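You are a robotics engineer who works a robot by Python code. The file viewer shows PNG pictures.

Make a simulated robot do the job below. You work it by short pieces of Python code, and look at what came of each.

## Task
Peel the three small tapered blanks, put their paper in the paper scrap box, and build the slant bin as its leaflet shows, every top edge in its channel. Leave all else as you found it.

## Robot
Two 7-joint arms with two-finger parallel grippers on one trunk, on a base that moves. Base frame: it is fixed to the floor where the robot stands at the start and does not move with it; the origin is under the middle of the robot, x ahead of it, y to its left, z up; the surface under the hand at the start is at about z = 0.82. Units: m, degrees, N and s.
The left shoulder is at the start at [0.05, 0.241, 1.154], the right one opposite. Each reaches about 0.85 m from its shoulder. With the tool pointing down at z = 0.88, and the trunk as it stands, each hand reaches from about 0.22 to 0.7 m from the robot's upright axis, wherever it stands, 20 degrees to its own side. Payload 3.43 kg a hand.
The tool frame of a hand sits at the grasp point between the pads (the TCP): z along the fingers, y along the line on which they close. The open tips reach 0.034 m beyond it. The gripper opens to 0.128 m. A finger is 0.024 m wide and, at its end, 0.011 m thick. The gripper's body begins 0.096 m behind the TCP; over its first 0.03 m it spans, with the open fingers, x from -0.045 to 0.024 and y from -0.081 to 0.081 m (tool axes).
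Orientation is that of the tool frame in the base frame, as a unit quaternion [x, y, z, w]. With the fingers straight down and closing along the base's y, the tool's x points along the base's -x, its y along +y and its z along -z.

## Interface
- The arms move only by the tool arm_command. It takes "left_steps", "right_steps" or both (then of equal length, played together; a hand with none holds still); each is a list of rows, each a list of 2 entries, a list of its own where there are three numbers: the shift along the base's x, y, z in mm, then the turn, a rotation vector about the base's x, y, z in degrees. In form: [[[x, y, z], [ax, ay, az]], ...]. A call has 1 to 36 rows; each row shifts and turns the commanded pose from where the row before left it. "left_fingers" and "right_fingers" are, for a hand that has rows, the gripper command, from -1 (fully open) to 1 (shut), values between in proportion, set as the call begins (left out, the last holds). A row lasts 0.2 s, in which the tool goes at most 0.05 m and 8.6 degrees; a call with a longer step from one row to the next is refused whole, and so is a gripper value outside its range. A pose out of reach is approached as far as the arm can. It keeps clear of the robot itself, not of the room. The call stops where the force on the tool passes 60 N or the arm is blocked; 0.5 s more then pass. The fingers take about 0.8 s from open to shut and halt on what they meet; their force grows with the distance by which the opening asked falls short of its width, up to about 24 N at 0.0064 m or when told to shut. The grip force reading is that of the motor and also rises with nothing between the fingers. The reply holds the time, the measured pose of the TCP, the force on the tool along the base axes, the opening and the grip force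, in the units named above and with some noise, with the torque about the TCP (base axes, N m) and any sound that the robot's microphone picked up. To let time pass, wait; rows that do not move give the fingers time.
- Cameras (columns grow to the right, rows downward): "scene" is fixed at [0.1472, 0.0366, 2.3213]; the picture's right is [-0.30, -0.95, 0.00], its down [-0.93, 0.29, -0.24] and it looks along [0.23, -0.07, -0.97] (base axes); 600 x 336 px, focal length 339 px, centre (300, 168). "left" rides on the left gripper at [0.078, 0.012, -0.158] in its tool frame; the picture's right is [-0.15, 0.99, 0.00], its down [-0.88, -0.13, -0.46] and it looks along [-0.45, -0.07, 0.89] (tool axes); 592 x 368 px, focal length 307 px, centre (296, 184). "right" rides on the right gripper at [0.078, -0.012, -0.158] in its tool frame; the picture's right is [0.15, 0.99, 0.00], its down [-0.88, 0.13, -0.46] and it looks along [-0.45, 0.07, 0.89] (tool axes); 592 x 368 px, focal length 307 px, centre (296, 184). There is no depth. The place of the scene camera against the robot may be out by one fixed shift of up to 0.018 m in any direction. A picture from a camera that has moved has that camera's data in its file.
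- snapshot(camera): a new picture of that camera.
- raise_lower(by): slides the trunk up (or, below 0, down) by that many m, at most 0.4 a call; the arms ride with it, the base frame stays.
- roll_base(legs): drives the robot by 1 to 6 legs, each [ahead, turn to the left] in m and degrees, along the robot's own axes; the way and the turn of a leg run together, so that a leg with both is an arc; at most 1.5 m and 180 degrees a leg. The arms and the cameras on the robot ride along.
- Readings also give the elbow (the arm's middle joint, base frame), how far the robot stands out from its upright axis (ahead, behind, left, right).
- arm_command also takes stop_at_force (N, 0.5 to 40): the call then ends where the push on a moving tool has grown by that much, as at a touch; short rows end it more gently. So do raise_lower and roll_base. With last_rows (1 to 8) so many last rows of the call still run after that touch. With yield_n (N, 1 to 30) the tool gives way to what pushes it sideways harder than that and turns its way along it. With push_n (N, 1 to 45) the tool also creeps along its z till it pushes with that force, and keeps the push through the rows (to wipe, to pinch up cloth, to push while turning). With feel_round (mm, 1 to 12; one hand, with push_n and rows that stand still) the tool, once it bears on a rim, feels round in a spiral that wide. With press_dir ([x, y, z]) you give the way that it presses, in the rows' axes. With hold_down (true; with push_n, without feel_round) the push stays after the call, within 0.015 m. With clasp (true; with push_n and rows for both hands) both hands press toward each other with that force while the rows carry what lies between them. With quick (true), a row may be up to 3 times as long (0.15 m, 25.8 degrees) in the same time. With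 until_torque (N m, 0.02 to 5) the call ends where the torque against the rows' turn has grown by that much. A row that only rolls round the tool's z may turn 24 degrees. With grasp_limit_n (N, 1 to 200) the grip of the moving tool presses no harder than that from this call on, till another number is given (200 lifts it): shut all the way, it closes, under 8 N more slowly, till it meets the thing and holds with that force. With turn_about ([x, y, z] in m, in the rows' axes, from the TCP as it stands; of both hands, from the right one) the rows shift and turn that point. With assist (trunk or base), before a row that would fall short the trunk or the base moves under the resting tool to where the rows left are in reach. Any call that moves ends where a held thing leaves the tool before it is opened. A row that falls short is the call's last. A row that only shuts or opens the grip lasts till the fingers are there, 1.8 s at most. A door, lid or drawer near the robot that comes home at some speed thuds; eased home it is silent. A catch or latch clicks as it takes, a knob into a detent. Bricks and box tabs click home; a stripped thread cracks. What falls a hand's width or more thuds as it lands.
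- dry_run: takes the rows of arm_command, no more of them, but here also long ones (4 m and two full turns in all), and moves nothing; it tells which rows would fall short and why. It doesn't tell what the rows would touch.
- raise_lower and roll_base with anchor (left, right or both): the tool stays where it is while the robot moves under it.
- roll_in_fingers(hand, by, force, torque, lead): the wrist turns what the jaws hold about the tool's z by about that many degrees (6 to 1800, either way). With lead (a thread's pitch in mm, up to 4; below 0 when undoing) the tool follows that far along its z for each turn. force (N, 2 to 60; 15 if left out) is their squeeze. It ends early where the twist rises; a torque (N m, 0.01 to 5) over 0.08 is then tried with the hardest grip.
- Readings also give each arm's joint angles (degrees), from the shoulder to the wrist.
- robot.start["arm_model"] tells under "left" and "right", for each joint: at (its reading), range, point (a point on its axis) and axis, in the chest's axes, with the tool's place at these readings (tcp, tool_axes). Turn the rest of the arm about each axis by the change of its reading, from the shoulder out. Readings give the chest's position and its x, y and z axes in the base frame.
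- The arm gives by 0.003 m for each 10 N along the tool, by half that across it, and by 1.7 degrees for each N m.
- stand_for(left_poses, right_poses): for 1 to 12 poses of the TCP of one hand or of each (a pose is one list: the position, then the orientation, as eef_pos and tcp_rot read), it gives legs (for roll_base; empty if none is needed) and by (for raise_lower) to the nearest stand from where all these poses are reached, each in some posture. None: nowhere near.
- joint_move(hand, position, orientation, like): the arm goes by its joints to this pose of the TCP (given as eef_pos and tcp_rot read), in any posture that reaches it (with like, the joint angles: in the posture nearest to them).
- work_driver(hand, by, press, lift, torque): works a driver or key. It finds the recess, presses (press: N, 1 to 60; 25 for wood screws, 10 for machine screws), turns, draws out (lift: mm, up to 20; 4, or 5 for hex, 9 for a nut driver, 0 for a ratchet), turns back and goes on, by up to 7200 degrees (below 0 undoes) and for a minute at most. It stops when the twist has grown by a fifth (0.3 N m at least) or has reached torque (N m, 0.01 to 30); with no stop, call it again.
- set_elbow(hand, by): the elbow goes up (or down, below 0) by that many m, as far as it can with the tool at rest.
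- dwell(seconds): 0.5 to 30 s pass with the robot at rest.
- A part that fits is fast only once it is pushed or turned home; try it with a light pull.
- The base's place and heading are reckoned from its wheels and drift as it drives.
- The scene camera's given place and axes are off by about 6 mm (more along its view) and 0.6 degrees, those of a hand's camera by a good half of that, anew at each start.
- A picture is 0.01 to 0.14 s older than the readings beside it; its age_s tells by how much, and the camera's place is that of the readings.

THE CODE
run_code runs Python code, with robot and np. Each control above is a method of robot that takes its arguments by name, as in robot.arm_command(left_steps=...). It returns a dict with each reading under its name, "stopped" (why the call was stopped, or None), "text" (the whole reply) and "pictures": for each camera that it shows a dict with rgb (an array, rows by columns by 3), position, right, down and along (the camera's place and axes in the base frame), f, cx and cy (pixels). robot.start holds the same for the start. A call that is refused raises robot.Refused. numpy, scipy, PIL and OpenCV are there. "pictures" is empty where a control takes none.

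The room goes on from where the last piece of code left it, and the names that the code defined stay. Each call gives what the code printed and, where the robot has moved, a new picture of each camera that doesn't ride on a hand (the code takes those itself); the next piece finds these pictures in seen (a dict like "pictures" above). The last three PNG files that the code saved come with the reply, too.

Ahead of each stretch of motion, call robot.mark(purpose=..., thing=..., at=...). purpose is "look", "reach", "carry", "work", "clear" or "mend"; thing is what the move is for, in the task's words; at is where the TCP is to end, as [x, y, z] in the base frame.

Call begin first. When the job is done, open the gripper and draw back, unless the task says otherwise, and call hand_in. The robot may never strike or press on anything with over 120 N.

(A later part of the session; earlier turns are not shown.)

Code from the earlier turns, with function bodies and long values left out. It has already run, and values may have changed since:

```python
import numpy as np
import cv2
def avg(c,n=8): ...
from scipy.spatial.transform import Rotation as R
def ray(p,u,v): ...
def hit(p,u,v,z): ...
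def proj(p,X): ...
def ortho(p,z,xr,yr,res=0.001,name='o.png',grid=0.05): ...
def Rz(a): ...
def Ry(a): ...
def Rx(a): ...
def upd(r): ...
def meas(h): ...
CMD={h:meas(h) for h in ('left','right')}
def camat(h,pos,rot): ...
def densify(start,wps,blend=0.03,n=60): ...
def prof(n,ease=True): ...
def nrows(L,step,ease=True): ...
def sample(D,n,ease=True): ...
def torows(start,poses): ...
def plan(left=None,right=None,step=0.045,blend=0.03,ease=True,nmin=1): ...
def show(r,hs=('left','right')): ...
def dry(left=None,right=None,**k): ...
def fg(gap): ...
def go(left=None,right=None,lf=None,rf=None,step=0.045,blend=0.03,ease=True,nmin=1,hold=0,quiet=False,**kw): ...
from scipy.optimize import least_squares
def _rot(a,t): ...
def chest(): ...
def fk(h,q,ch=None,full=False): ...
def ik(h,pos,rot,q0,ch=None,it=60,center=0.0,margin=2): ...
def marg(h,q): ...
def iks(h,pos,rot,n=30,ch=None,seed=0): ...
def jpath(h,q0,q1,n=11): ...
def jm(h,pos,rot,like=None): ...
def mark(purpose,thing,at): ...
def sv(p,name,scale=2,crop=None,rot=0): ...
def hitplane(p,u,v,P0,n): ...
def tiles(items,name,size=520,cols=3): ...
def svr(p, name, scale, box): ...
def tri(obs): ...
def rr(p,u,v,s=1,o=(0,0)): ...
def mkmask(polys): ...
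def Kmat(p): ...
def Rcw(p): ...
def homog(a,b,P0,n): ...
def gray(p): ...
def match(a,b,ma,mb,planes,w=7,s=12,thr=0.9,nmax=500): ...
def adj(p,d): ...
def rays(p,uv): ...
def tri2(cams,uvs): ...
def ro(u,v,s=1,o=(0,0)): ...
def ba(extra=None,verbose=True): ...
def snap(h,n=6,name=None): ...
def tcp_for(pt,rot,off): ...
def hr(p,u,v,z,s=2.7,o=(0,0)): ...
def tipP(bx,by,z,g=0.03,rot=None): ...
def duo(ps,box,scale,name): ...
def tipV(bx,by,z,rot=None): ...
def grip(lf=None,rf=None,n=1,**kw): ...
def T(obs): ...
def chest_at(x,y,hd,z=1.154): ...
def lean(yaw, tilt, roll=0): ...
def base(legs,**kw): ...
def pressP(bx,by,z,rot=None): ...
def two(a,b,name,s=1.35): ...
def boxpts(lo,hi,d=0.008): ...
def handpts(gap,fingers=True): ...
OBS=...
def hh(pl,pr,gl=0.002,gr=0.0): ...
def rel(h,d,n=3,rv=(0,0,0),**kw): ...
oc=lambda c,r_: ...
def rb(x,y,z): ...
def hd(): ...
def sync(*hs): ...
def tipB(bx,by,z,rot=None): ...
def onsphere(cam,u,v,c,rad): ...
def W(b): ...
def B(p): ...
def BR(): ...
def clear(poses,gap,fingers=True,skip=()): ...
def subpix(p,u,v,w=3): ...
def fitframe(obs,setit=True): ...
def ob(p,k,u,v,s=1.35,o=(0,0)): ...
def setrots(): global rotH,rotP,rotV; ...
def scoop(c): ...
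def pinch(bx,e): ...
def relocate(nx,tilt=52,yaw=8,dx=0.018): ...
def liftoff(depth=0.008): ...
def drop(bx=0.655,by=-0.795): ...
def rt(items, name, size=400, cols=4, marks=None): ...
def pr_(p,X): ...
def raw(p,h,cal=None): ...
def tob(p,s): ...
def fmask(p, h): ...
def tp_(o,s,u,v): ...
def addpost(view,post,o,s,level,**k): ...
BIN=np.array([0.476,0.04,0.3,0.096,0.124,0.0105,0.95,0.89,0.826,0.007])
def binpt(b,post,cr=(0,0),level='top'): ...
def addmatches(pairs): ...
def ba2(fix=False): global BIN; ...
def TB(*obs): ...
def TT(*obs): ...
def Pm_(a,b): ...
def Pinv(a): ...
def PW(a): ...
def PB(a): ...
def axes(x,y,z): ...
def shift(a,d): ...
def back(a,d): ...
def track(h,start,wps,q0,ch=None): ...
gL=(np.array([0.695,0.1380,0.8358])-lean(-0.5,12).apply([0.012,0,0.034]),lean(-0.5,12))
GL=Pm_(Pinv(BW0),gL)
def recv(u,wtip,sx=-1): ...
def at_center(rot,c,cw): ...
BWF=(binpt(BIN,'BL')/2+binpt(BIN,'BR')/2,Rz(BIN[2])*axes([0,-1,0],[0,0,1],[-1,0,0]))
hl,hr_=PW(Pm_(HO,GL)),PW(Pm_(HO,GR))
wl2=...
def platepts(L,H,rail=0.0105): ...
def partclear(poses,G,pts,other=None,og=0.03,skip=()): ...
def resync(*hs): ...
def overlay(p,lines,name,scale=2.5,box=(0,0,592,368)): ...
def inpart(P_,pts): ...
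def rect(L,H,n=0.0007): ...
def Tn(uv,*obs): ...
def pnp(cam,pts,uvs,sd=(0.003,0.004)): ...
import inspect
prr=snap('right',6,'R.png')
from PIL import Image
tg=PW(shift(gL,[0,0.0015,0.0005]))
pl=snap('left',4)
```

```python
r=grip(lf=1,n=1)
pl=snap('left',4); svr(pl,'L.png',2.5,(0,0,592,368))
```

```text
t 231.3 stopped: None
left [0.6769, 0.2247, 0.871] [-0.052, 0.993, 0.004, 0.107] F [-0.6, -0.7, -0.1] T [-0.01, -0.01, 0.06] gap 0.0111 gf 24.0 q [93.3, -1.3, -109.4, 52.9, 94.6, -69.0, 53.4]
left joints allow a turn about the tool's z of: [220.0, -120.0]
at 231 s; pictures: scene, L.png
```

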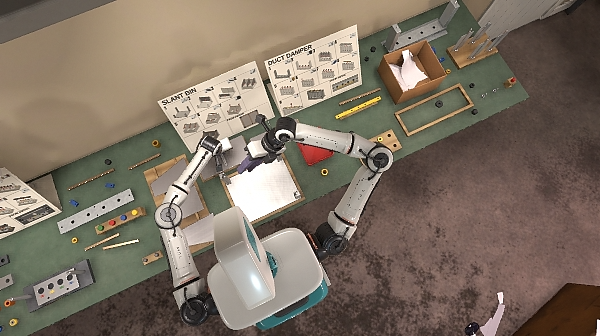

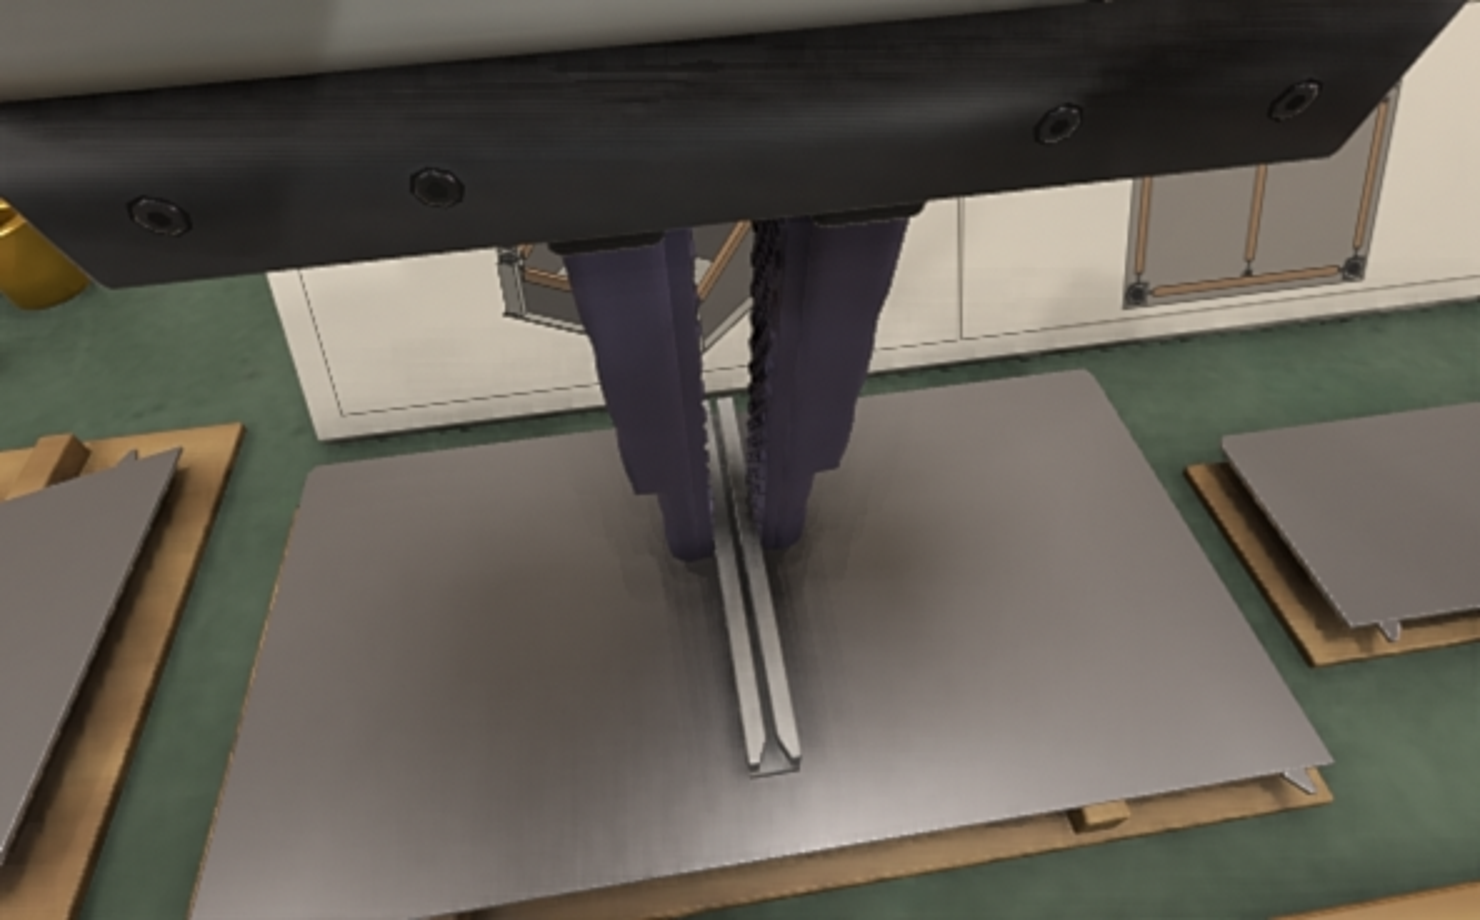

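```python
mark('carry','back wall',hl[0])
c=CMD['left']
r=go(left=[shift(c,[0,0,0.05])],step=0.02)
pl2=snap('left',4); two(pl,pl2,'L.png')
```

```text
t 232.6 stopped: None
left [0.6778, 0.2239, 0.9211] [-0.052, 0.993, 0.004, 0.107] F [-0.2, -0.6, -4.1] T [-0.04, -0.04, -0.01] gap 0.0112 gf 24.3 q [98.4, -0.7, -108.3, 54.3, 97.9, -72.6, 52.8]
left joints allow a turn about the tool's z of: [220.0, -120.0]
at 233 s; pictures: scene, L.png
```

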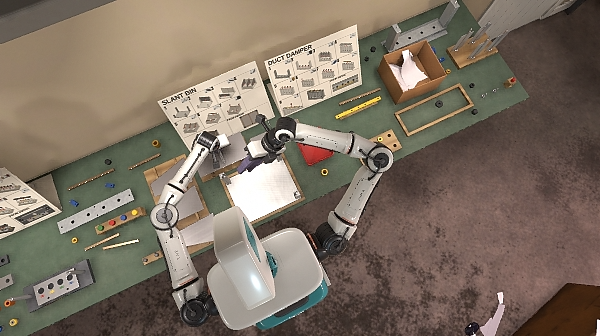

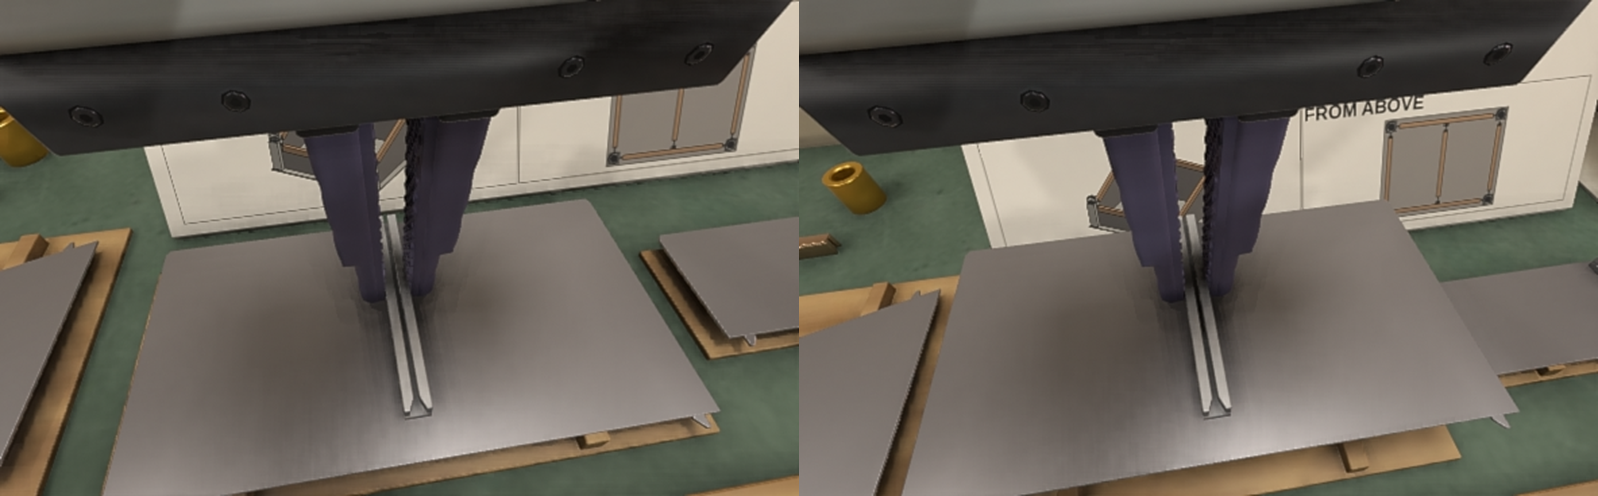

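```python
dry(left=wl2[1:],step=0.035)
r=go(left=wl2[1:],step=0.035)
pl=snap('left',4,'L15'); prr=snap('right',6,'R7')
Pp=Pm_(meas('left'),Pinv(GL))
lines=[inpart(Pp,np.array(rect(0.238,0.12))),inpart(Pp,np.array([[-0.0056,0,0.0105],[-0.0056,0.105,0.0105],[0.0056,0.105,0.0105],[0.0056,0,0.0105]]))]
overlay(pl,lines,'L.png'); overlay(prr,lines,'R.png')
```

```text
22 every row is in reach
t 237.4 stopped: None
left [0.503, 0.2635, 1.0466] [0.703, -0.633, 0.241, 0.217] F [0.6, 0.2, -3.9] T [0.16, 0.01, -0.01] gap 0.0112 gf 24.2 q [108.4, 45.6, -99.0, 105.5, 126.1, -59.6, 141.3]
left joints allow a turn about the tool's z of: [320.0, -50.0]
at 237 s; pictures: scene, L.png, R.png
```

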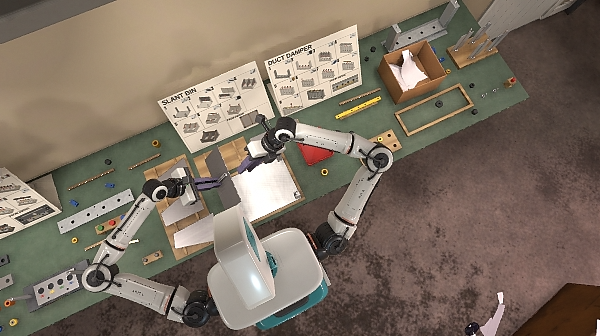

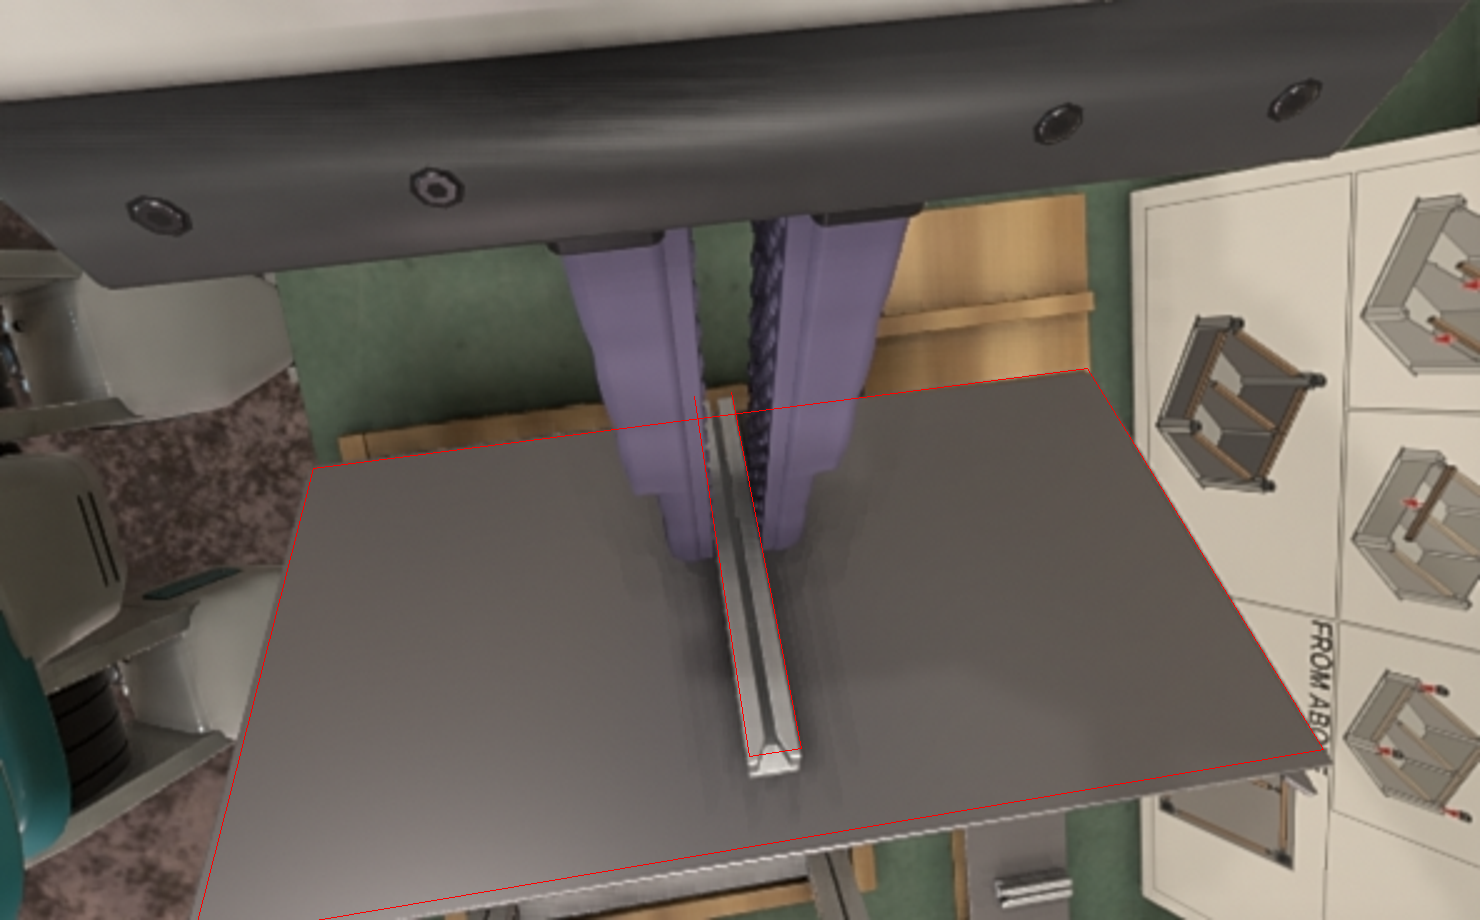

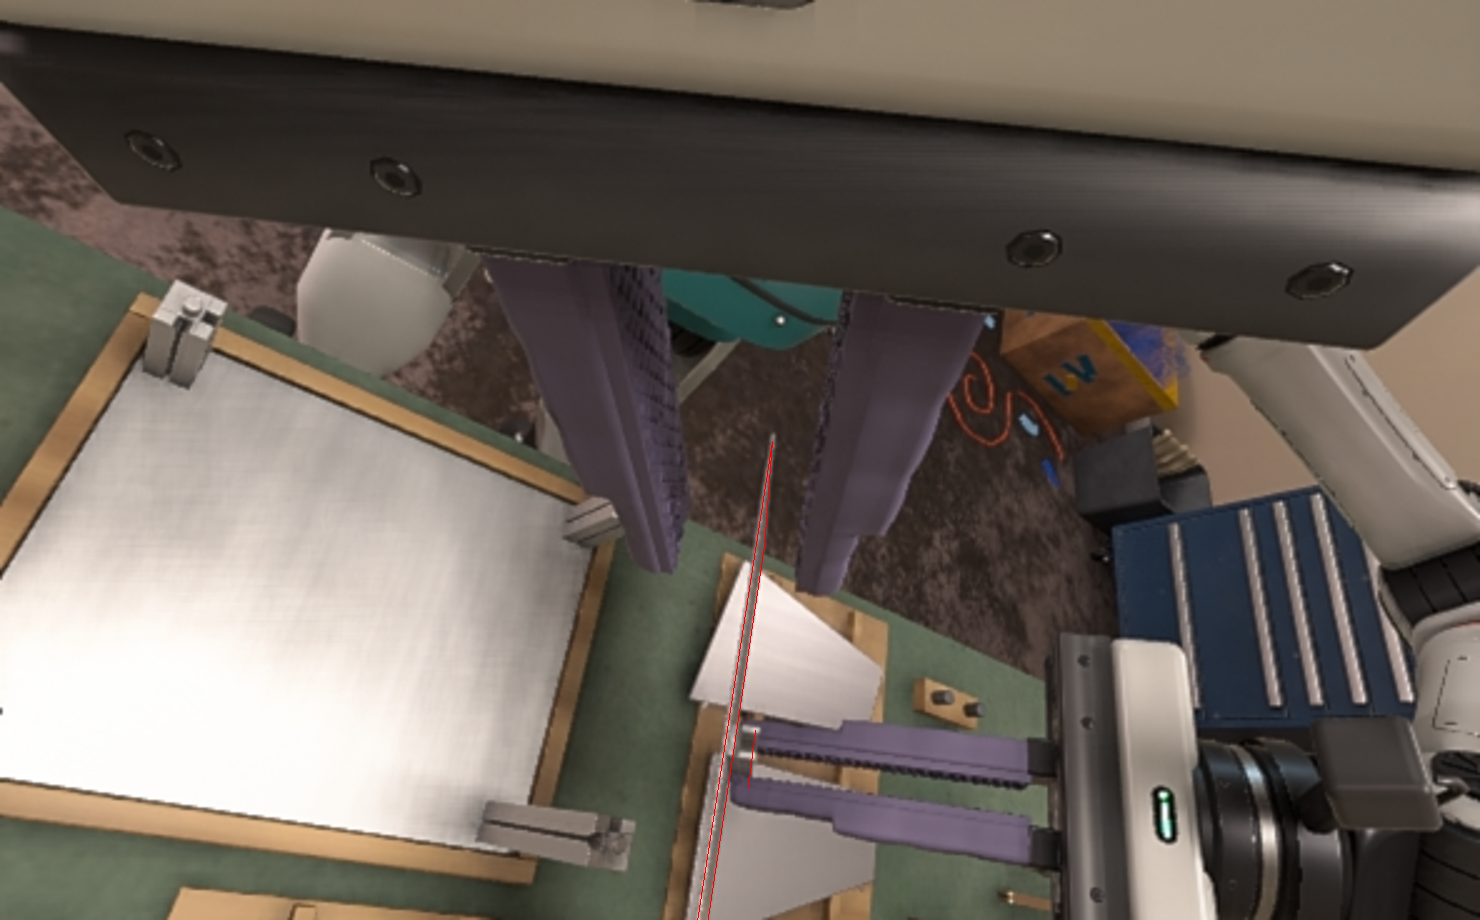

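```python
from scipy.ndimage import map_coordinates, gaussian_filter
def edgepts(p,A,Bp,n=20,rad=4.0,t=(0.05,0.95),pol=0,sig=0.6):
    # sub-pixel edge points near the projected 3D segment A-Bp
    a,b=proj(p,np.array([A,Bp])); d=(b-a)/np.linalg.norm(b-a); nn=np.array([-d[1],d[0]])
    im=np.stack([gaussian_filter(p['rgb'][...,k].astype(float),sig) for k in range(3)],-1)
    out=[]; s=np.arange(-rad,rad+0.01,0.1)
    for tt in np.linspace(*t,n):
        c=proj(p,np.array(A)+(np.array(Bp)-np.array(A))*tt)
        if not(rad+3<c[0]<592-rad-3 and rad+3<c[1]<368-rad-3): continue
        prof_=np.mean([np.stack([map_coordinates(im[...,k],[c[1]+s*nn[1]+o*d[1]-0.5,c[0]+s*nn[0]+o*d[0]-0.5],order=3) for k in range(3)],-1) for o in (-1.5,0,1.5)],0)
        g=np.gradient(prof_,axis=0); gm=np.linalg.norm(g,axis=1) if pol==0 else pol*g.sum(1)
        i=gm.argmax()
        if 0<i<len(s)-1: out.append((c+s[i]*nn,gm[i]*10))
    return out
def dP(P_,x): return (P_[0]+P_[1].apply(x[:3]),P_[1]*R.from_rotvec(x[3:6]))
def lineres(p,A,Bp,uv):
    a,b=proj(p,np.array([A,Bp])); d=(b-a)/np.linalg.norm(b-a); return (np.atleast_2d(uv)-a)@np.array([-d[1],d[0]])
rt([(pl,125,187,14),(pl,435,148,14),(pl,528,308,14),(pl,309,303,14),(prr,308,178,14),(prr,295,298,20),(prr,281,355,14),(pl,85,355,14)],'T.png',size=380)
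```

```text
at 237 s; pictures: T.png
```

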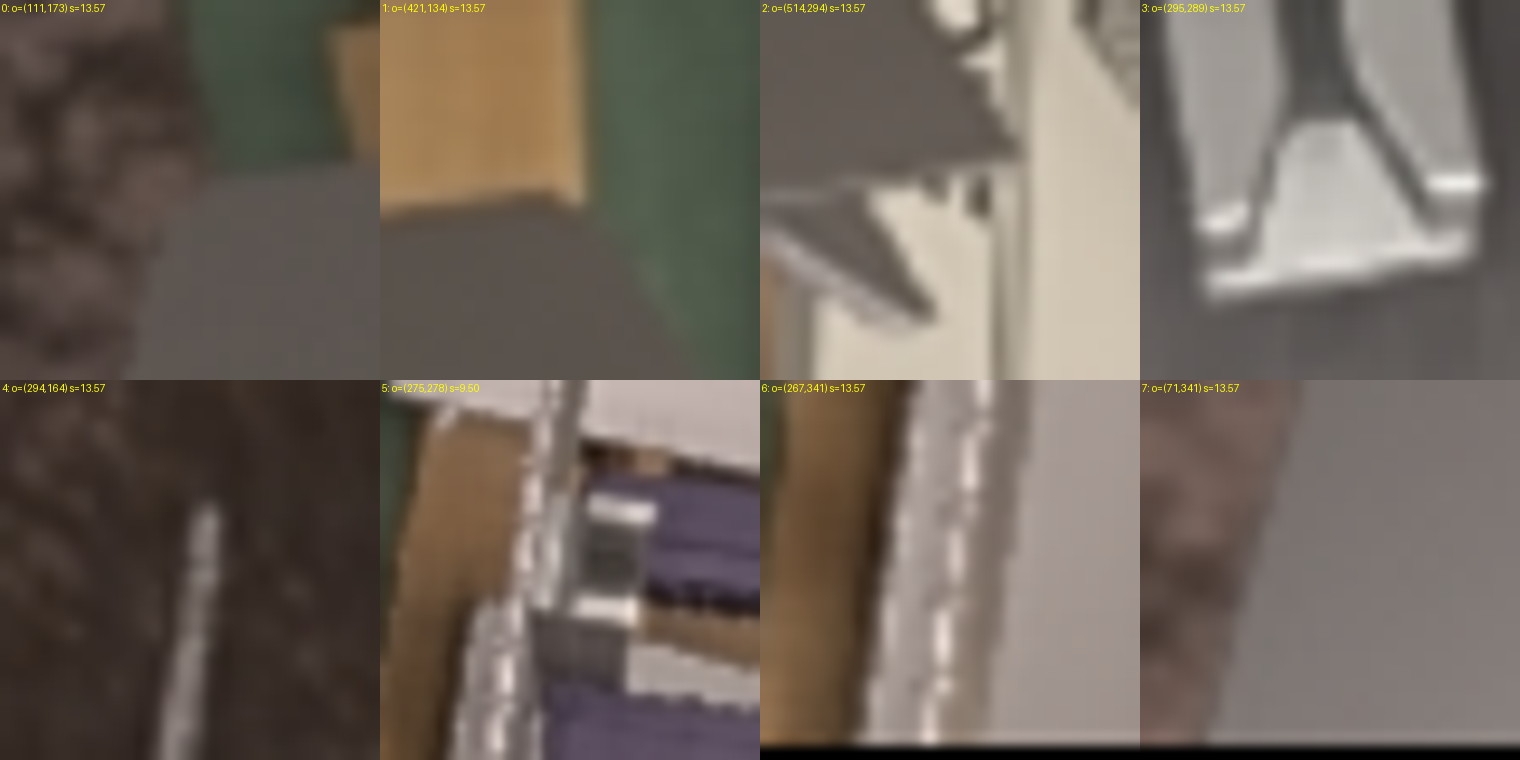

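```python
def fitplate(cams,P0,corners,segs,sd=(0.003,0.02),rad=5,it=2,extra=None,verbose=True):
    # segs: per camera list of (i,j,t0,t1)
    P_=P0; x=np.zeros(6)
    for k in range(it):
        C=inpart(P_,corners); E=[]
        for p,sg in zip(cams,segs):
            for i,j,t0,t1 in sg:
                e=edgepts(p,C[i],C[j],14,rad if k==0 else 2.0,(t0,t1))
                if e: E.append((p,i,j,np.array([a for a,_ in e])))
        def f(x):
            Q=dP(P0,x); C=inpart(Q,corners)
            o=[lineres(p,C[i],C[j],uv)/0.4 for p,i,j,uv in E]+[x[:3]/sd[0],x[3:]/sd[1]]
            if extra: o.append(extra(Q))
            return np.concatenate(o)
        s=least_squares(f,x,x_scale=0.001,loss='soft_l1'); x=s.x; P_=dP(P0,x)
    C=inpart(P_,corners)
    if verbose: print('d mm',(x[:3]*1000).round(1),'deg',np.degrees(x[3:]).round(2),'res',[(i,j,len(uv),float(np.median(lineres(p,C[i],C[j],uv)).round(2)),float(np.std(lineres(p,C[i],C[j],uv)).round(2))) for p,i,j,uv in E])
    return P_
CW=np.array(rect(0.238,0.12))[:4]
Pf=fitplate([pl],Pp,CW,[[(0,1,0.05,0.35),(0,1,0.75,0.95),(1,2,0.15,0.9),(2,3,0.1,0.9),(3,0,0.1,0.85)]],rad=7)
lines=lambda Q,L=0.238,H=0.12:[inpart(Q,np.array(rect(L,H))),inpart(Q,np.array([[-0.0056,0,0.0105],[-0.0056,H-0.015,0.0105],[0.0056,H-0.015,0.0105],[0.0056,0,0.0105]]))]
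overlay(pl,lines(Pf),'L.png'); overlay(prr,lines(Pf),'R.png',5,(200,150,400,368))
print('GL now',Pm_(Pinv(Pf),meas('left'))[0])
```

```text
d mm [0.2 2.5 3.1] deg [-1.16 -0.03 -0.26] res [(0, 1, 12, 0.17, 0.1), (0, 1, 14, 0.12, 0.33), (1, 2, 14, -0.09, 0.44), (2, 3, 12, 0.07, 0.77), (3, 0, 14, -0.33, 0.78)]
GL now [-0.0005  0.0431  0.0351]
at 237 s; pictures: L.png, R.png
```

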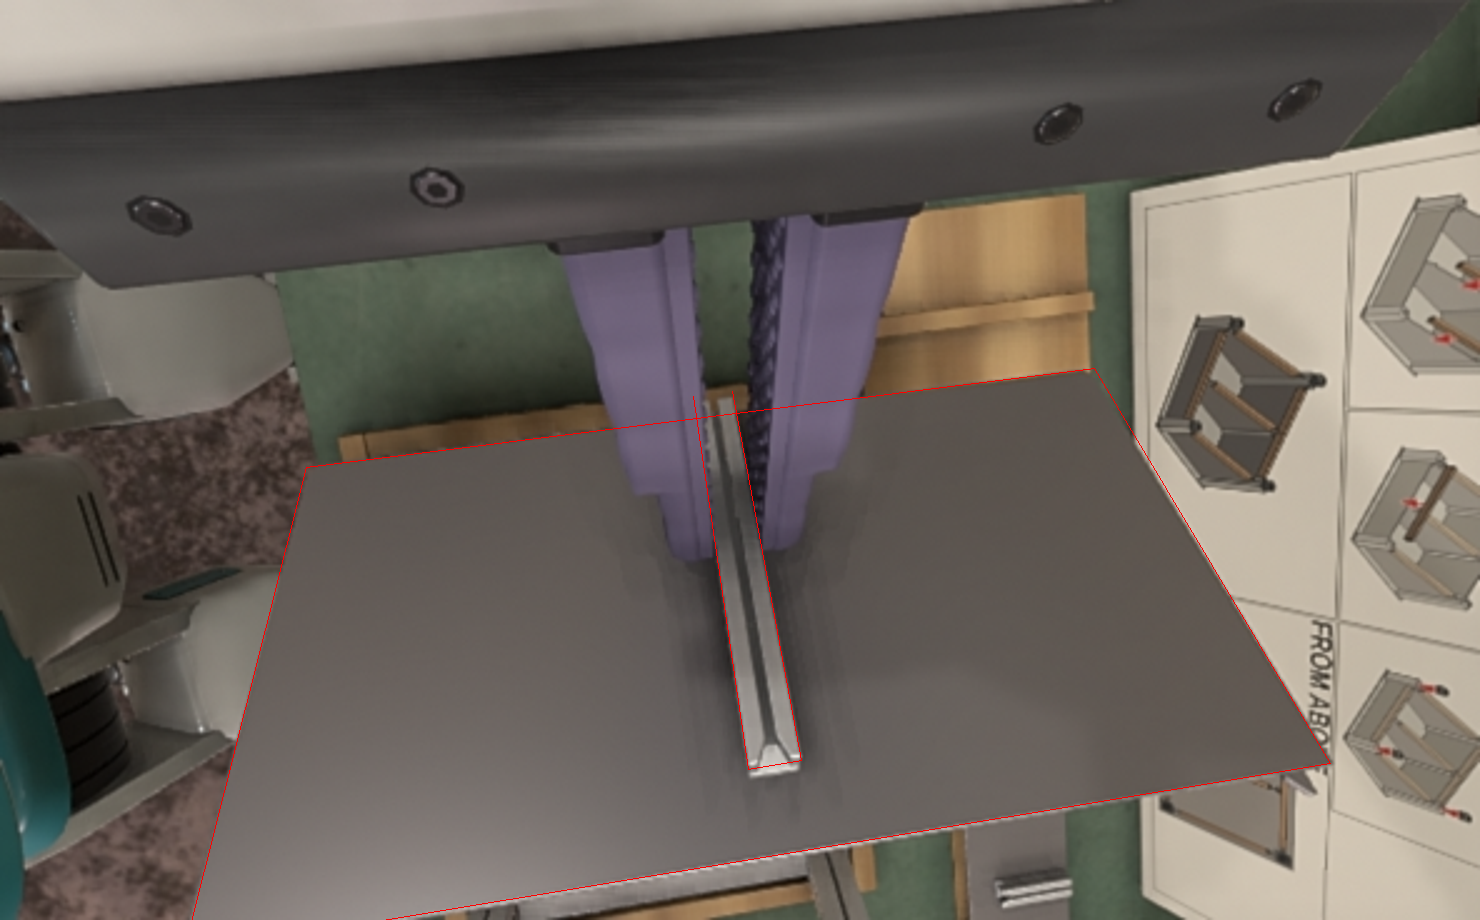

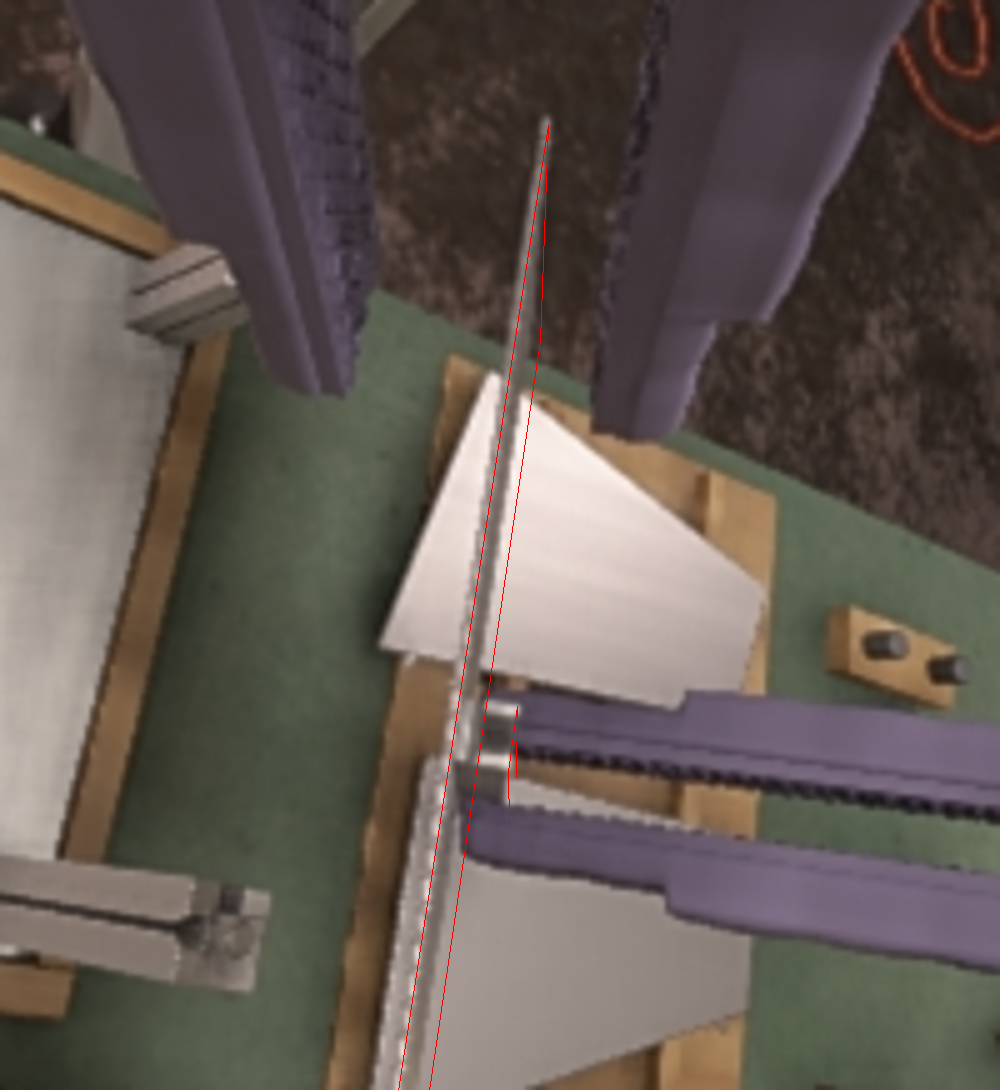

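```python
C=inpart(Pf,CW); E=[]
for i,j,t0,t1 in [(0,1,0.05,0.35),(0,1,0.75,0.95),(1,2,0.15,0.7),(2,3,0.1,0.9),(3,0,0.1,0.85)]:
    E.append((pl,i,j,np.array([a for a,_ in edgepts(pl,C[i],C[j],14,2.0,(t0,t1))])))
rr=lambda u,v:np.array(ro(u,v,5,(200,150)))
E.append((prr,0,1,np.array([rr(521,395),rr(500,550),rr(483,660),rr(455,870),rr(425,1080)])))
E.append((prr,2,3,np.array([rr(549,125),rr(500,430),rr(470,620),rr(424,930)])))
def f(x):
    Q=dP(Pp,x); C=inpart(Q,np.array(rect(0.238+x[6],0.12+x[7]))[:4])
    return np.concatenate([lineres(p,C[i],C[j],uv)/0.4 for p,i,j,uv in E]+[x[:3]/0.003,x[3:6]/0.01,x[6:7]/0.001,x[7:]/0.003])
s=least_squares(f,np.zeros(8),x_scale=0.001,loss='soft_l1'); print((s.x[:3]*1000).round(1),np.degrees(s.x[3:6]).round(2),s.x[6:]*1000,np.std(s.fun))
Pf=dP(Pp,s.x)
GR=recv(0.026,0.086)
hr_=Pm_(Pf,GR); pre2=back(hr_,0.06)
print(hr_[0],'hands',hh(meas('left'),hr_,0.011,0.03),hh(meas('left'),hr_,0.03,0.0))
dry(right=[pre2,hr_],step=0.03)
```

```text
[0.3 0.4 0.8] [-0.07  0.04 -0.28] [1.0893 2.2453] 1.1108907314019303
[0.4843 0.1854 1.0795] hands 0.029 0.032
6 every row is in reach
at 237 s; pictures: scene
```

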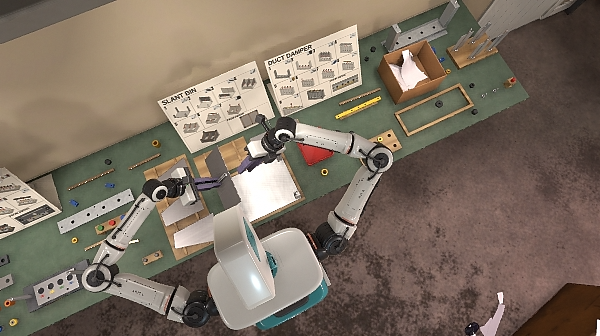

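```python
mark('reach','back wall',hr_[0])
r=go(right=[pre2,hr_],step=0.03)
prr=snap('right',4); pl=snap('left',4)
overlay(prr,lines(Pf,0.239,0.122),'R.png',4,(170,60,420,368)); overlay(pl,lines(Pf,0.239,0.122),'L.png')
print(Pm_(Pinv(Pf),meas('right'))[0])
```

```text
t 238.9 stopped: None
right [0.4855, 0.1853, 1.0789] [0.938, 0.05, -0.018, -0.343] F [0.1, 1.3, -1.0] T [-0.01, -0.01, 0.0] gap 0.03 gf 0.1 q [123.6, 41.3, -110.8, 111.4, -45.3, 48.0, 56.7]
right joints allow a turn about the tool's z of: [150.0, -240.0]
[ 0.0249  0.1197 -0.0006]
at 239 s; pictures: scene, R.png, L.png
```

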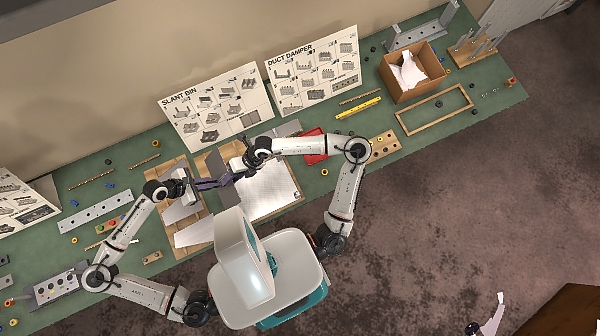

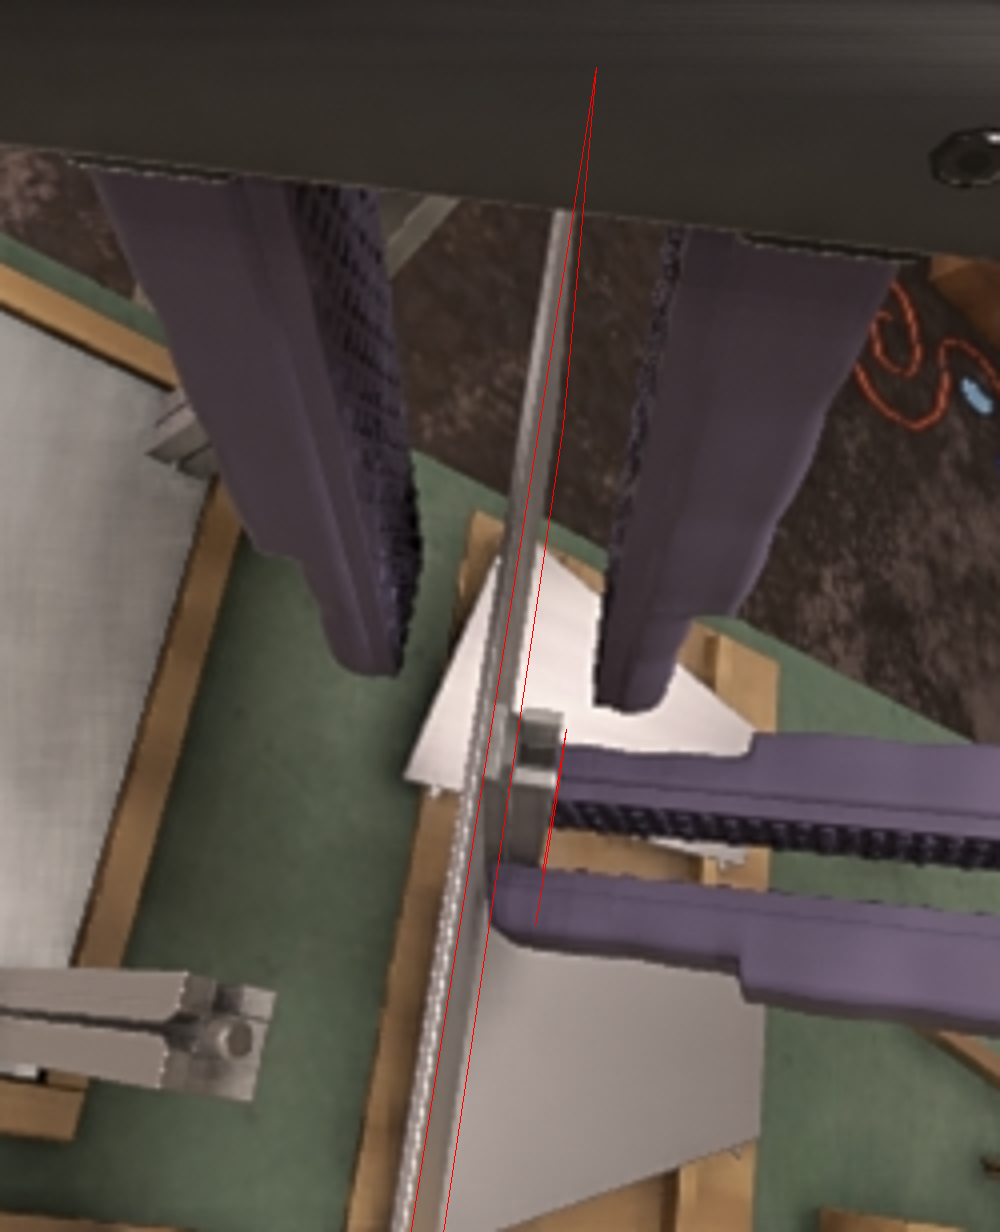

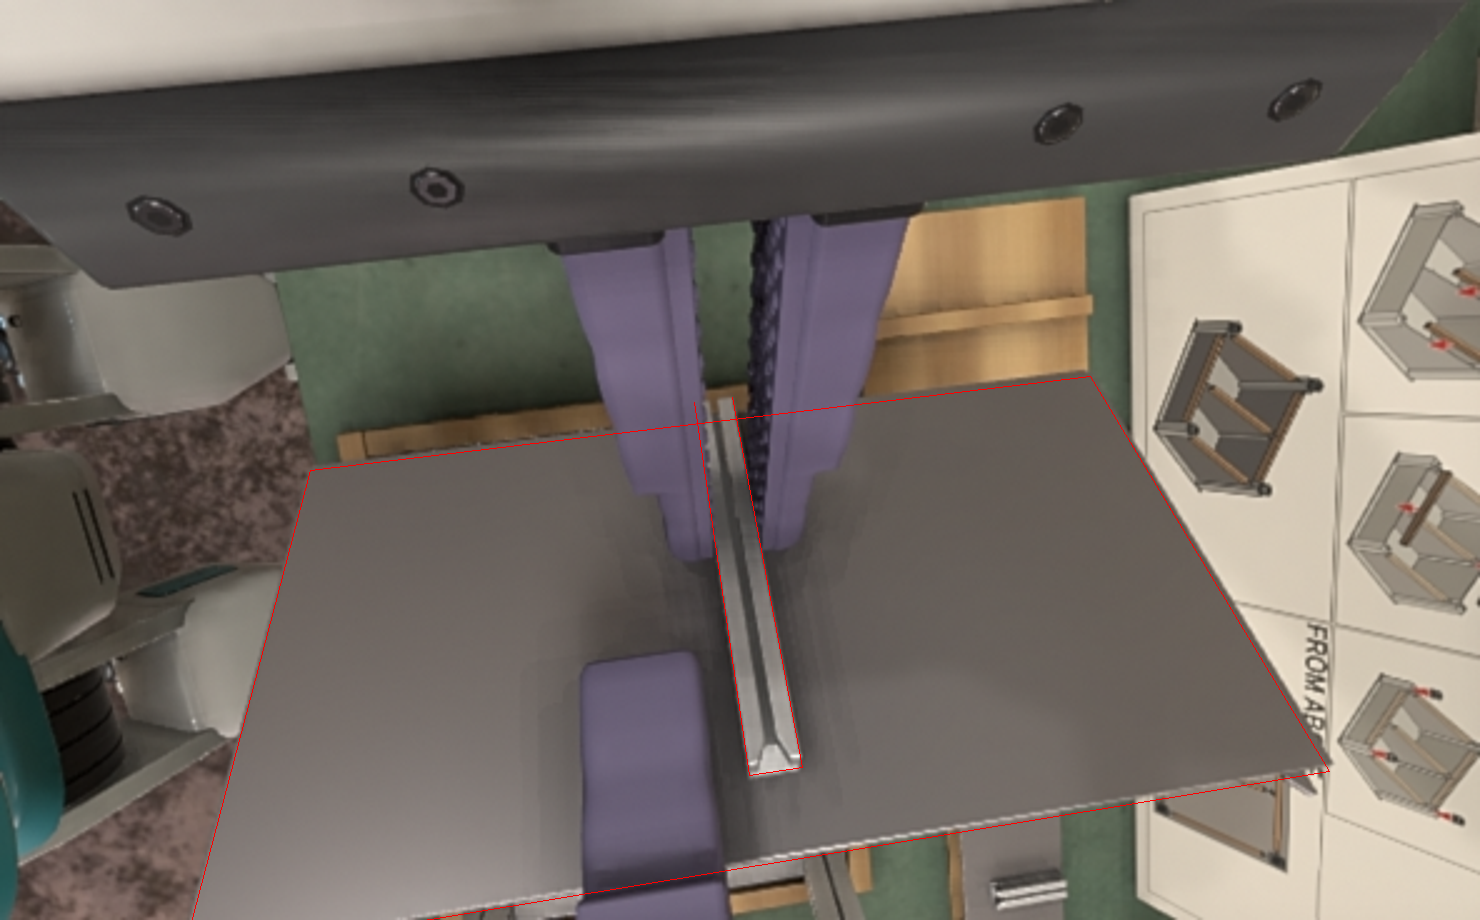

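```python
r=grip(rf=1,n=1); show(r,['left'])
GRm=Pm_(Pinv(Pm_(meas('left'),Pinv(Pm_(Pinv(Pf),meas('left'))))),meas('right')); print('GR meas',GRm[0],np.degrees((GR[1].inv()*GRm[1]).as_rotvec()))
def camat(h,P_):
    p0=snap(h,1); m=meas(h); T=Pm_(P_,Pinv(m)); q=dict(p0); q['position']=T[0]+T[1].apply(p0['position'])
    for k in ('right','down','along'): q[k]=T[1].apply(p0[k])
    return q
def vee(yaw,roll_x,tilt=0):
    # hand at yaw, fingers swung about the bench's x by roll_x
    return Rx(roll_x)*lean(yaw,tilt)
wt=PW((np.array([0.44,0.25,1.04]),Rx(-38)*lean(-12,8)))
print(wt[1].apply([0,0,1]))
cq=camat('left',wt)
for k in ('BL','BR','FL','FR'): X=W(binpt(BIN,k)); print(k,pr_(cq,X).round(),np.linalg.norm(X-cq['position']).round(3))
print(B(cq['position']))
```

```text
t 239.6 stopped: None
right [0.4836, 0.186, 1.0781] [0.938, 0.051, -0.017, -0.343] F [-0.3, -0.3, -0.1] T [-0.01, -0.01, 0.07] gap 0.0009 gf 24.0 q [123.6, 41.3, -110.8, 111.6, -45.4, 47.9, 56.7]
right joints allow a turn about the tool's z of: [150.0, -240.0]
t 239.6 stopped: None
left [0.502, 0.2634, 1.0478] [0.704, -0.631, 0.243, 0.216] F [0.2, -0.2, -3.4] T [0.18, 0.04, -0.03] gap 0.0112 gf 23.9 q [108.6, 45.9, -99.0, 106.0, 125.8, -59.2, 141.9]
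right joints allow a turn about the tool's z of: [150.0, -240.0]
GR meas [ 0.0267  0.1185 -0.0004] [-0.0574 -0.0511 -0.1929]
[ 0.2064 -0.6132 -0.7625]
BL [270. 154.] 0.354
BR [390. 182.] 0.537
FL [299. 347.] 0.317
FR [428. 309.] 0.513
[0.3447 0.3641 1.1362]
at 240 s; pictures: scene
```

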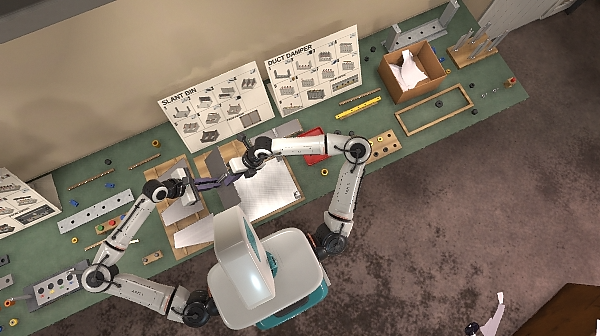

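```python
CT={}
for h in ('left','right'):
    ps=[snap(h,1) for i in range(1)]; p0=ps[0]; m=meas(h); q={k:p0[k] for k in ('f','cx','cy')}
    q['position']=m[1].inv().apply(p0['position']-m[0])
    for k in ('right','down','along'): q[k]=m[1].inv().apply(p0[k])
    CT[h]=q
def camat(h,P_):
    q=dict(CT[h]); q['position']=P_[0]+P_[1].apply(CT[h]['position'])
    for k in ('right','down','along'): q[k]=P_[1].apply(CT[h][k])
    return q
from scipy.ndimage import distance_transform_edt
def vismap(h,gap):
    m=np.ones((368,592),np.uint8); q=CT[h]
    boxes=[((-0.045,-0.081,-0.126),(0.024,0.081,-0.096))]
    for s in (1,-1):
        boxes+=[((-0.012,s*gap/2,0.0),(0.012,s*(gap/2+0.011),0.034)),((-0.013,s*gap/2,-0.096),(0.013,s*(gap/2+0.016),0.0))]
    for lo,hi in boxes:
        X=np.array([[a,b,c] for a in (lo[0],hi[0]) for b in (lo[1],hi[1]) for c in (lo[2],hi[2])])
        cv2.fillConvexPoly(m,cv2.convexHull(pr_(q,X).astype(np.int32)),0)
    m[0]=m[-1]=0; m[:,0]=m[:,-1]=0
    return distance_transform_edt(m)
def vis(h,P_,X,vm):
    q=camat(h,P_); uv=pr_(q,np.atleast_2d(X)); ok=(uv[:,0]>=0)&(uv[:,0]<592)&(uv[:,1]>=0)&(uv[:,1]<368)
    return np.array([vm[int(b),int(a)] if o else 0 for (a,b),o in zip(uv,ok)]).round(),np.linalg.norm(np.atleast_2d(X)-q['position'],axis=1).round(3)
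vm=vismap('left',0.03)
fin=PW(Pm_(BWF,GR)); hov=shift(fin,[0,0,0.14])
T=np.array([W(binpt(BIN,k)) for k in ('BL','BR')])
res=[]
for bx in (0.40,0.42):
  for by in (0.08,0.12,0.16,0.2):
    for z in (0.98,1.02):
      for yaw in (0,-20,-40):
        for tilt in (15,25,35):
          for rx in (0,-15):
            P_=PW((np.array([bx,by,z]),Rx(rx)*lean(yaw,tilt))); v,d=vis('left',P_,T,vm)
            if v.min()>22: res.append((d.sum().round(3),bx,by,z,yaw,tilt,rx,v,d))
res.sort(key=lambda a:a[0])
for a in res[:25]: print(a)
```

```text
(np.float64(0.702), 0.42, 0.08, 1.02, -40, 25, -15, array([66., 26.]), array([0.293, 0.409]))
(np.float64(0.712), 0.4, 0.08, 0.98, -40, 35, -15, array([39., 24.]), array([0.297, 0.415]))
(np.float64(0.734), 0.42, 0.08, 1.02, 0, 35, -15, array([27., 48.]), array([0.342, 0.392]))
(np.float64(0.743), 0.4, 0.08, 1.02, -40, 35, 0, array([91., 25.]), array([0.321, 0.422]))
at 240 s; pictures: none, as the robot has not moved
```

```python
res=[]
for bx in (0.42,0.44,0.46):
  for by in (0.16,0.2,0.24):
    for z in (0.99,1.03,1.07):
      for yaw in (20,0,-20,-40):
        for tilt in (0,10,20):
          for rx in (-15,-25,-35):
            P_=PW((np.array([bx,by,z]),Rx(rx)*lean(yaw,tilt))); v,d=vis('left',P_,T,vm)
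            if v.min()>16 and (bx<0.45 or by>0.21): res.append((float(d.sum().round(3)),bx,by,z,yaw,tilt,rx,v,d))
res.sort(key=lambda a:a[0])
for a in res[:25]: print(a)
```

```text
(0.731, 0.44, 0.16, 1.03, 20, 10, -15, array([17., 71.]), array([0.32 , 0.411]))
(0.744, 0.44, 0.16, 1.03, 20, 20, -25, array([ 24., 102.]), array([0.324, 0.42 ]))
(0.748, 0.44, 0.16, 1.03, -40, 0, -35, array([37., 18.]), array([0.287, 0.461]))
(0.755, 0.44, 0.16, 1.03, 20, 20, -35, array([ 22., 111.]), array([0.323, 0.432]))
(0.767, 0.44, 0.2, 0.99, 0, 20, -25, array([20., 93.]), array([0.311, 0.456]))
(0.772, 0.42, 0.16, 1.03, 20, 20, -25, array([ 22., 106.]), array([0.34 , 0.432]))
(0.778, 0.44, 0.2, 0.99, 0, 20, -35, array([26., 89.]), array([0.312, 0.466]))
(0.779, 0.42, 0.16, 1.03, -40, 10, -35, array([43., 21.]), array([0.304, 0.475]))
(0.78, 0.44, 0.16, 1.07, 20, 20, -15, array([17., 87.]), array([0.351, 0.429]))
(0.783, 0.42, 0.16, 1.03, 20, 20, -35, array([ 20., 104.]), array([0.339, 0.444]))
(0.783, 0.44, 0.16, 1.07, 20, 10, -15, array([23., 99.]), array([0.349, 0.434]))
(0.787, 0.44, 0.2, 1.03, 0, 10, -15, array([23., 62.]), array([0.327, 0.46 ]))
(0.789, 0.44, 0.16, 1.07, -40, 0, -35, array([71., 25.]), array([0.312, 0.477]))
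(0.791, 0.44, 0.2, 1.03, 0, 20, -15, array([17., 90.]), array([0.331, 0.46 ]))
(0.792, 0.44, 0.16, 1.07, -40, 10, -35, array([93., 18.]), array([0.312, 0.48 ]))
(0.799, 0.44, 0.2, 1.03, 0, 10, -25, array([22., 81.]), array([0.327, 0.472]))
(0.801, 0.44, 0.2, 1.03, 0, 20, -25, array([20., 97.]), array([0.331, 0.47 ]))
(0.807, 0.42, 0.16, 1.07, 20, 10, -15, array([ 21., 102.]), array([0.362, 0.445]))
(0.807, 0.46, 0.24, 0.99, -20, 10, -25, array([18., 36.]), array([0.31 , 0.497]))
(0.81, 0.42, 0.16, 1.07, -40, 0, -35, array([57., 21.]), array([0.325, 0.485]))
(0.813, 0.42, 0.16, 1.07, -40, 20, -35, array([101.,  19.]), array([0.325, 0.488]))
(0.814, 0.46, 0.24, 0.99, -20, 20, -25, array([21., 62.]), array([0.314, 0.5  ]))
(0.815, 0.42, 0.16, 1.07, -40, 10, -35, array([79., 20.]), array([0.326, 0.489]))
(0.817, 0.42, 0.16, 1.07, 20, 20, -25, array([ 20., 117.]), array([0.365, 0.452]))
(0.818, 0.42, 0.2, 1.03, 0, 20, -15, array([21., 79.]), array([0.347, 0.471]))
at 240 s; pictures: none, as the robot has not moved
```

```python
GR=GRm[0].copy(),GR[1]; GR[0][2]=0
fin=PW(Pm_(BWF,GR)); hov=shift(fin,[0,0,0.142])
wt=PW((np.array([0.44,0.2,1.03]),Rx(-22)*lean(0,10)))
b1=back(CMD['left'],0.05)
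mid=PW((np.array([0.50,0.29,1.09]),Rx(-30)*lean(-45,8)))
PP=platepts(0.239,0.122)
def both(left,right,gl,gr,holder=None,G=None,pts=None,**k):
    Pz,n=plan(left,right,**k); L_=Pz.get('left',[CMD['left']]*n); R_=Pz.get('right',[CMD['right']]*n)
    d1=[hh(a,b,gl,gr) for a,b in zip(L_,R_)]; print(n,'hands',d1)
    if holder:
        Hh,Oo,og=(R_,L_,gl) if holder=='right' else (L_,R_,gr)
        print('part-other',[partclear([a],G,pts,b,og).get('other','-') for a,b in zip(Hh,Oo)],'part',partclear(Hh,G,pts))
    print('left',clear(L_,gl),'right',clear(R_,gr))
sv_=dict(CMD); CMD['left']=b1
up=shift(CMD['right'],[0.01,-0.02,0.02])
both([mid,wt],[up,hov],0.03,0.0,'right',GR,PP,step=0.035)
print(hh(wt,fin,0.03,0), hh(wt,hov,0.03,0))
CMD.update(sv_)
dry(left=[b1,mid,wt],right=[up,hov,fin])
```

```text
31 hands [0.053, 0.068, 0.076, 0.079, 0.082, 0.086, 0.09, 0.095, 0.101, 0.107, 0.113, 0.12, 0.128, 0.135, 0.142, 0.148, 0.155, 0.162, 0.169, 0.176, 0.179, 0.184, 0.187, 0.172, 0.158, 0.145, 0.134, 0.125, 0.116, 0.109, 0.105]
part-other ['-', '-', '-', '-', '-', '-', '-', '-', '-', '-', '-', '-', '-', '-', '-', '-', '-', '-', '-', '-', '-', '-', '-', '-', '-', '-', '-', '-', '-', '-', '-'] part {'postBL': 0.006, 'postBR': 0.004}
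left {} right {}
0.084 0.105
26 every row is in reach
at 240 s; pictures: scene
```

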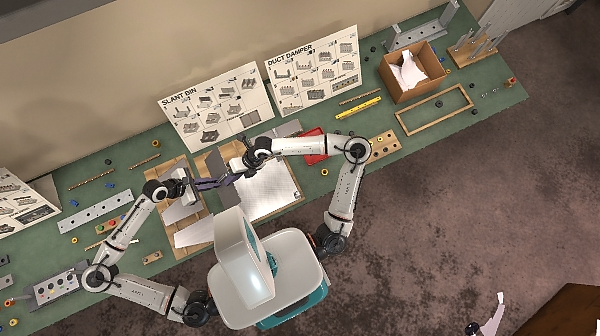

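```python
mark('clear','back wall',b1[0])
r=grip(lf=fg(0.03),n=1,)
r=go(left=[b1],step=0.03); show(r,['right'])
pl=snap('left',4)
Pq=Pm_(meas('right'),Pinv(GR))
overlay(pl,lines(Pq,0.239,0.122),'L.png')
```

```text
t 240.3 stopped: None
left [0.5017, 0.2632, 1.0474] [0.705, -0.63, 0.244, 0.216] F [-1.0, -0.4, 0.1] T [0.0, 0.01, 0.02] gap 0.0299 gf 0.2 q [108.6, 45.7, -99.0, 106.0, 125.8, -59.2, 142.0]
left joints allow a turn about the tool's z of: [320.0, -50.0]
t 241.1 stopped: None
left [0.5001, 0.2941, 1.0867] [0.705, -0.63, 0.244, 0.216] F [0.7, -0.7, 0.0] T [0.01, 0.02, -0.03] gap 0.0299 gf 0.1 q [111.4, 49.4, -95.8, 103.7, 129.4, -66.6, 139.7]
left joints allow a turn about the tool's z of: [320.0, -50.0]
t 241.1 stopped: None
right [0.4844, 0.1862, 1.0777] [0.939, 0.049, -0.019, -0.341] F [0.8, -0.2, -0.2] T [-0.2, 0.11, 0.03] gap 0.0009 gf 24.1 q [123.6, 41.1, -110.8, 111.3, -45.2, 48.2, 56.8]
left joints allow a turn about the tool's z of: [320.0, -50.0]
at 241 s; pictures: scene, L.png
```

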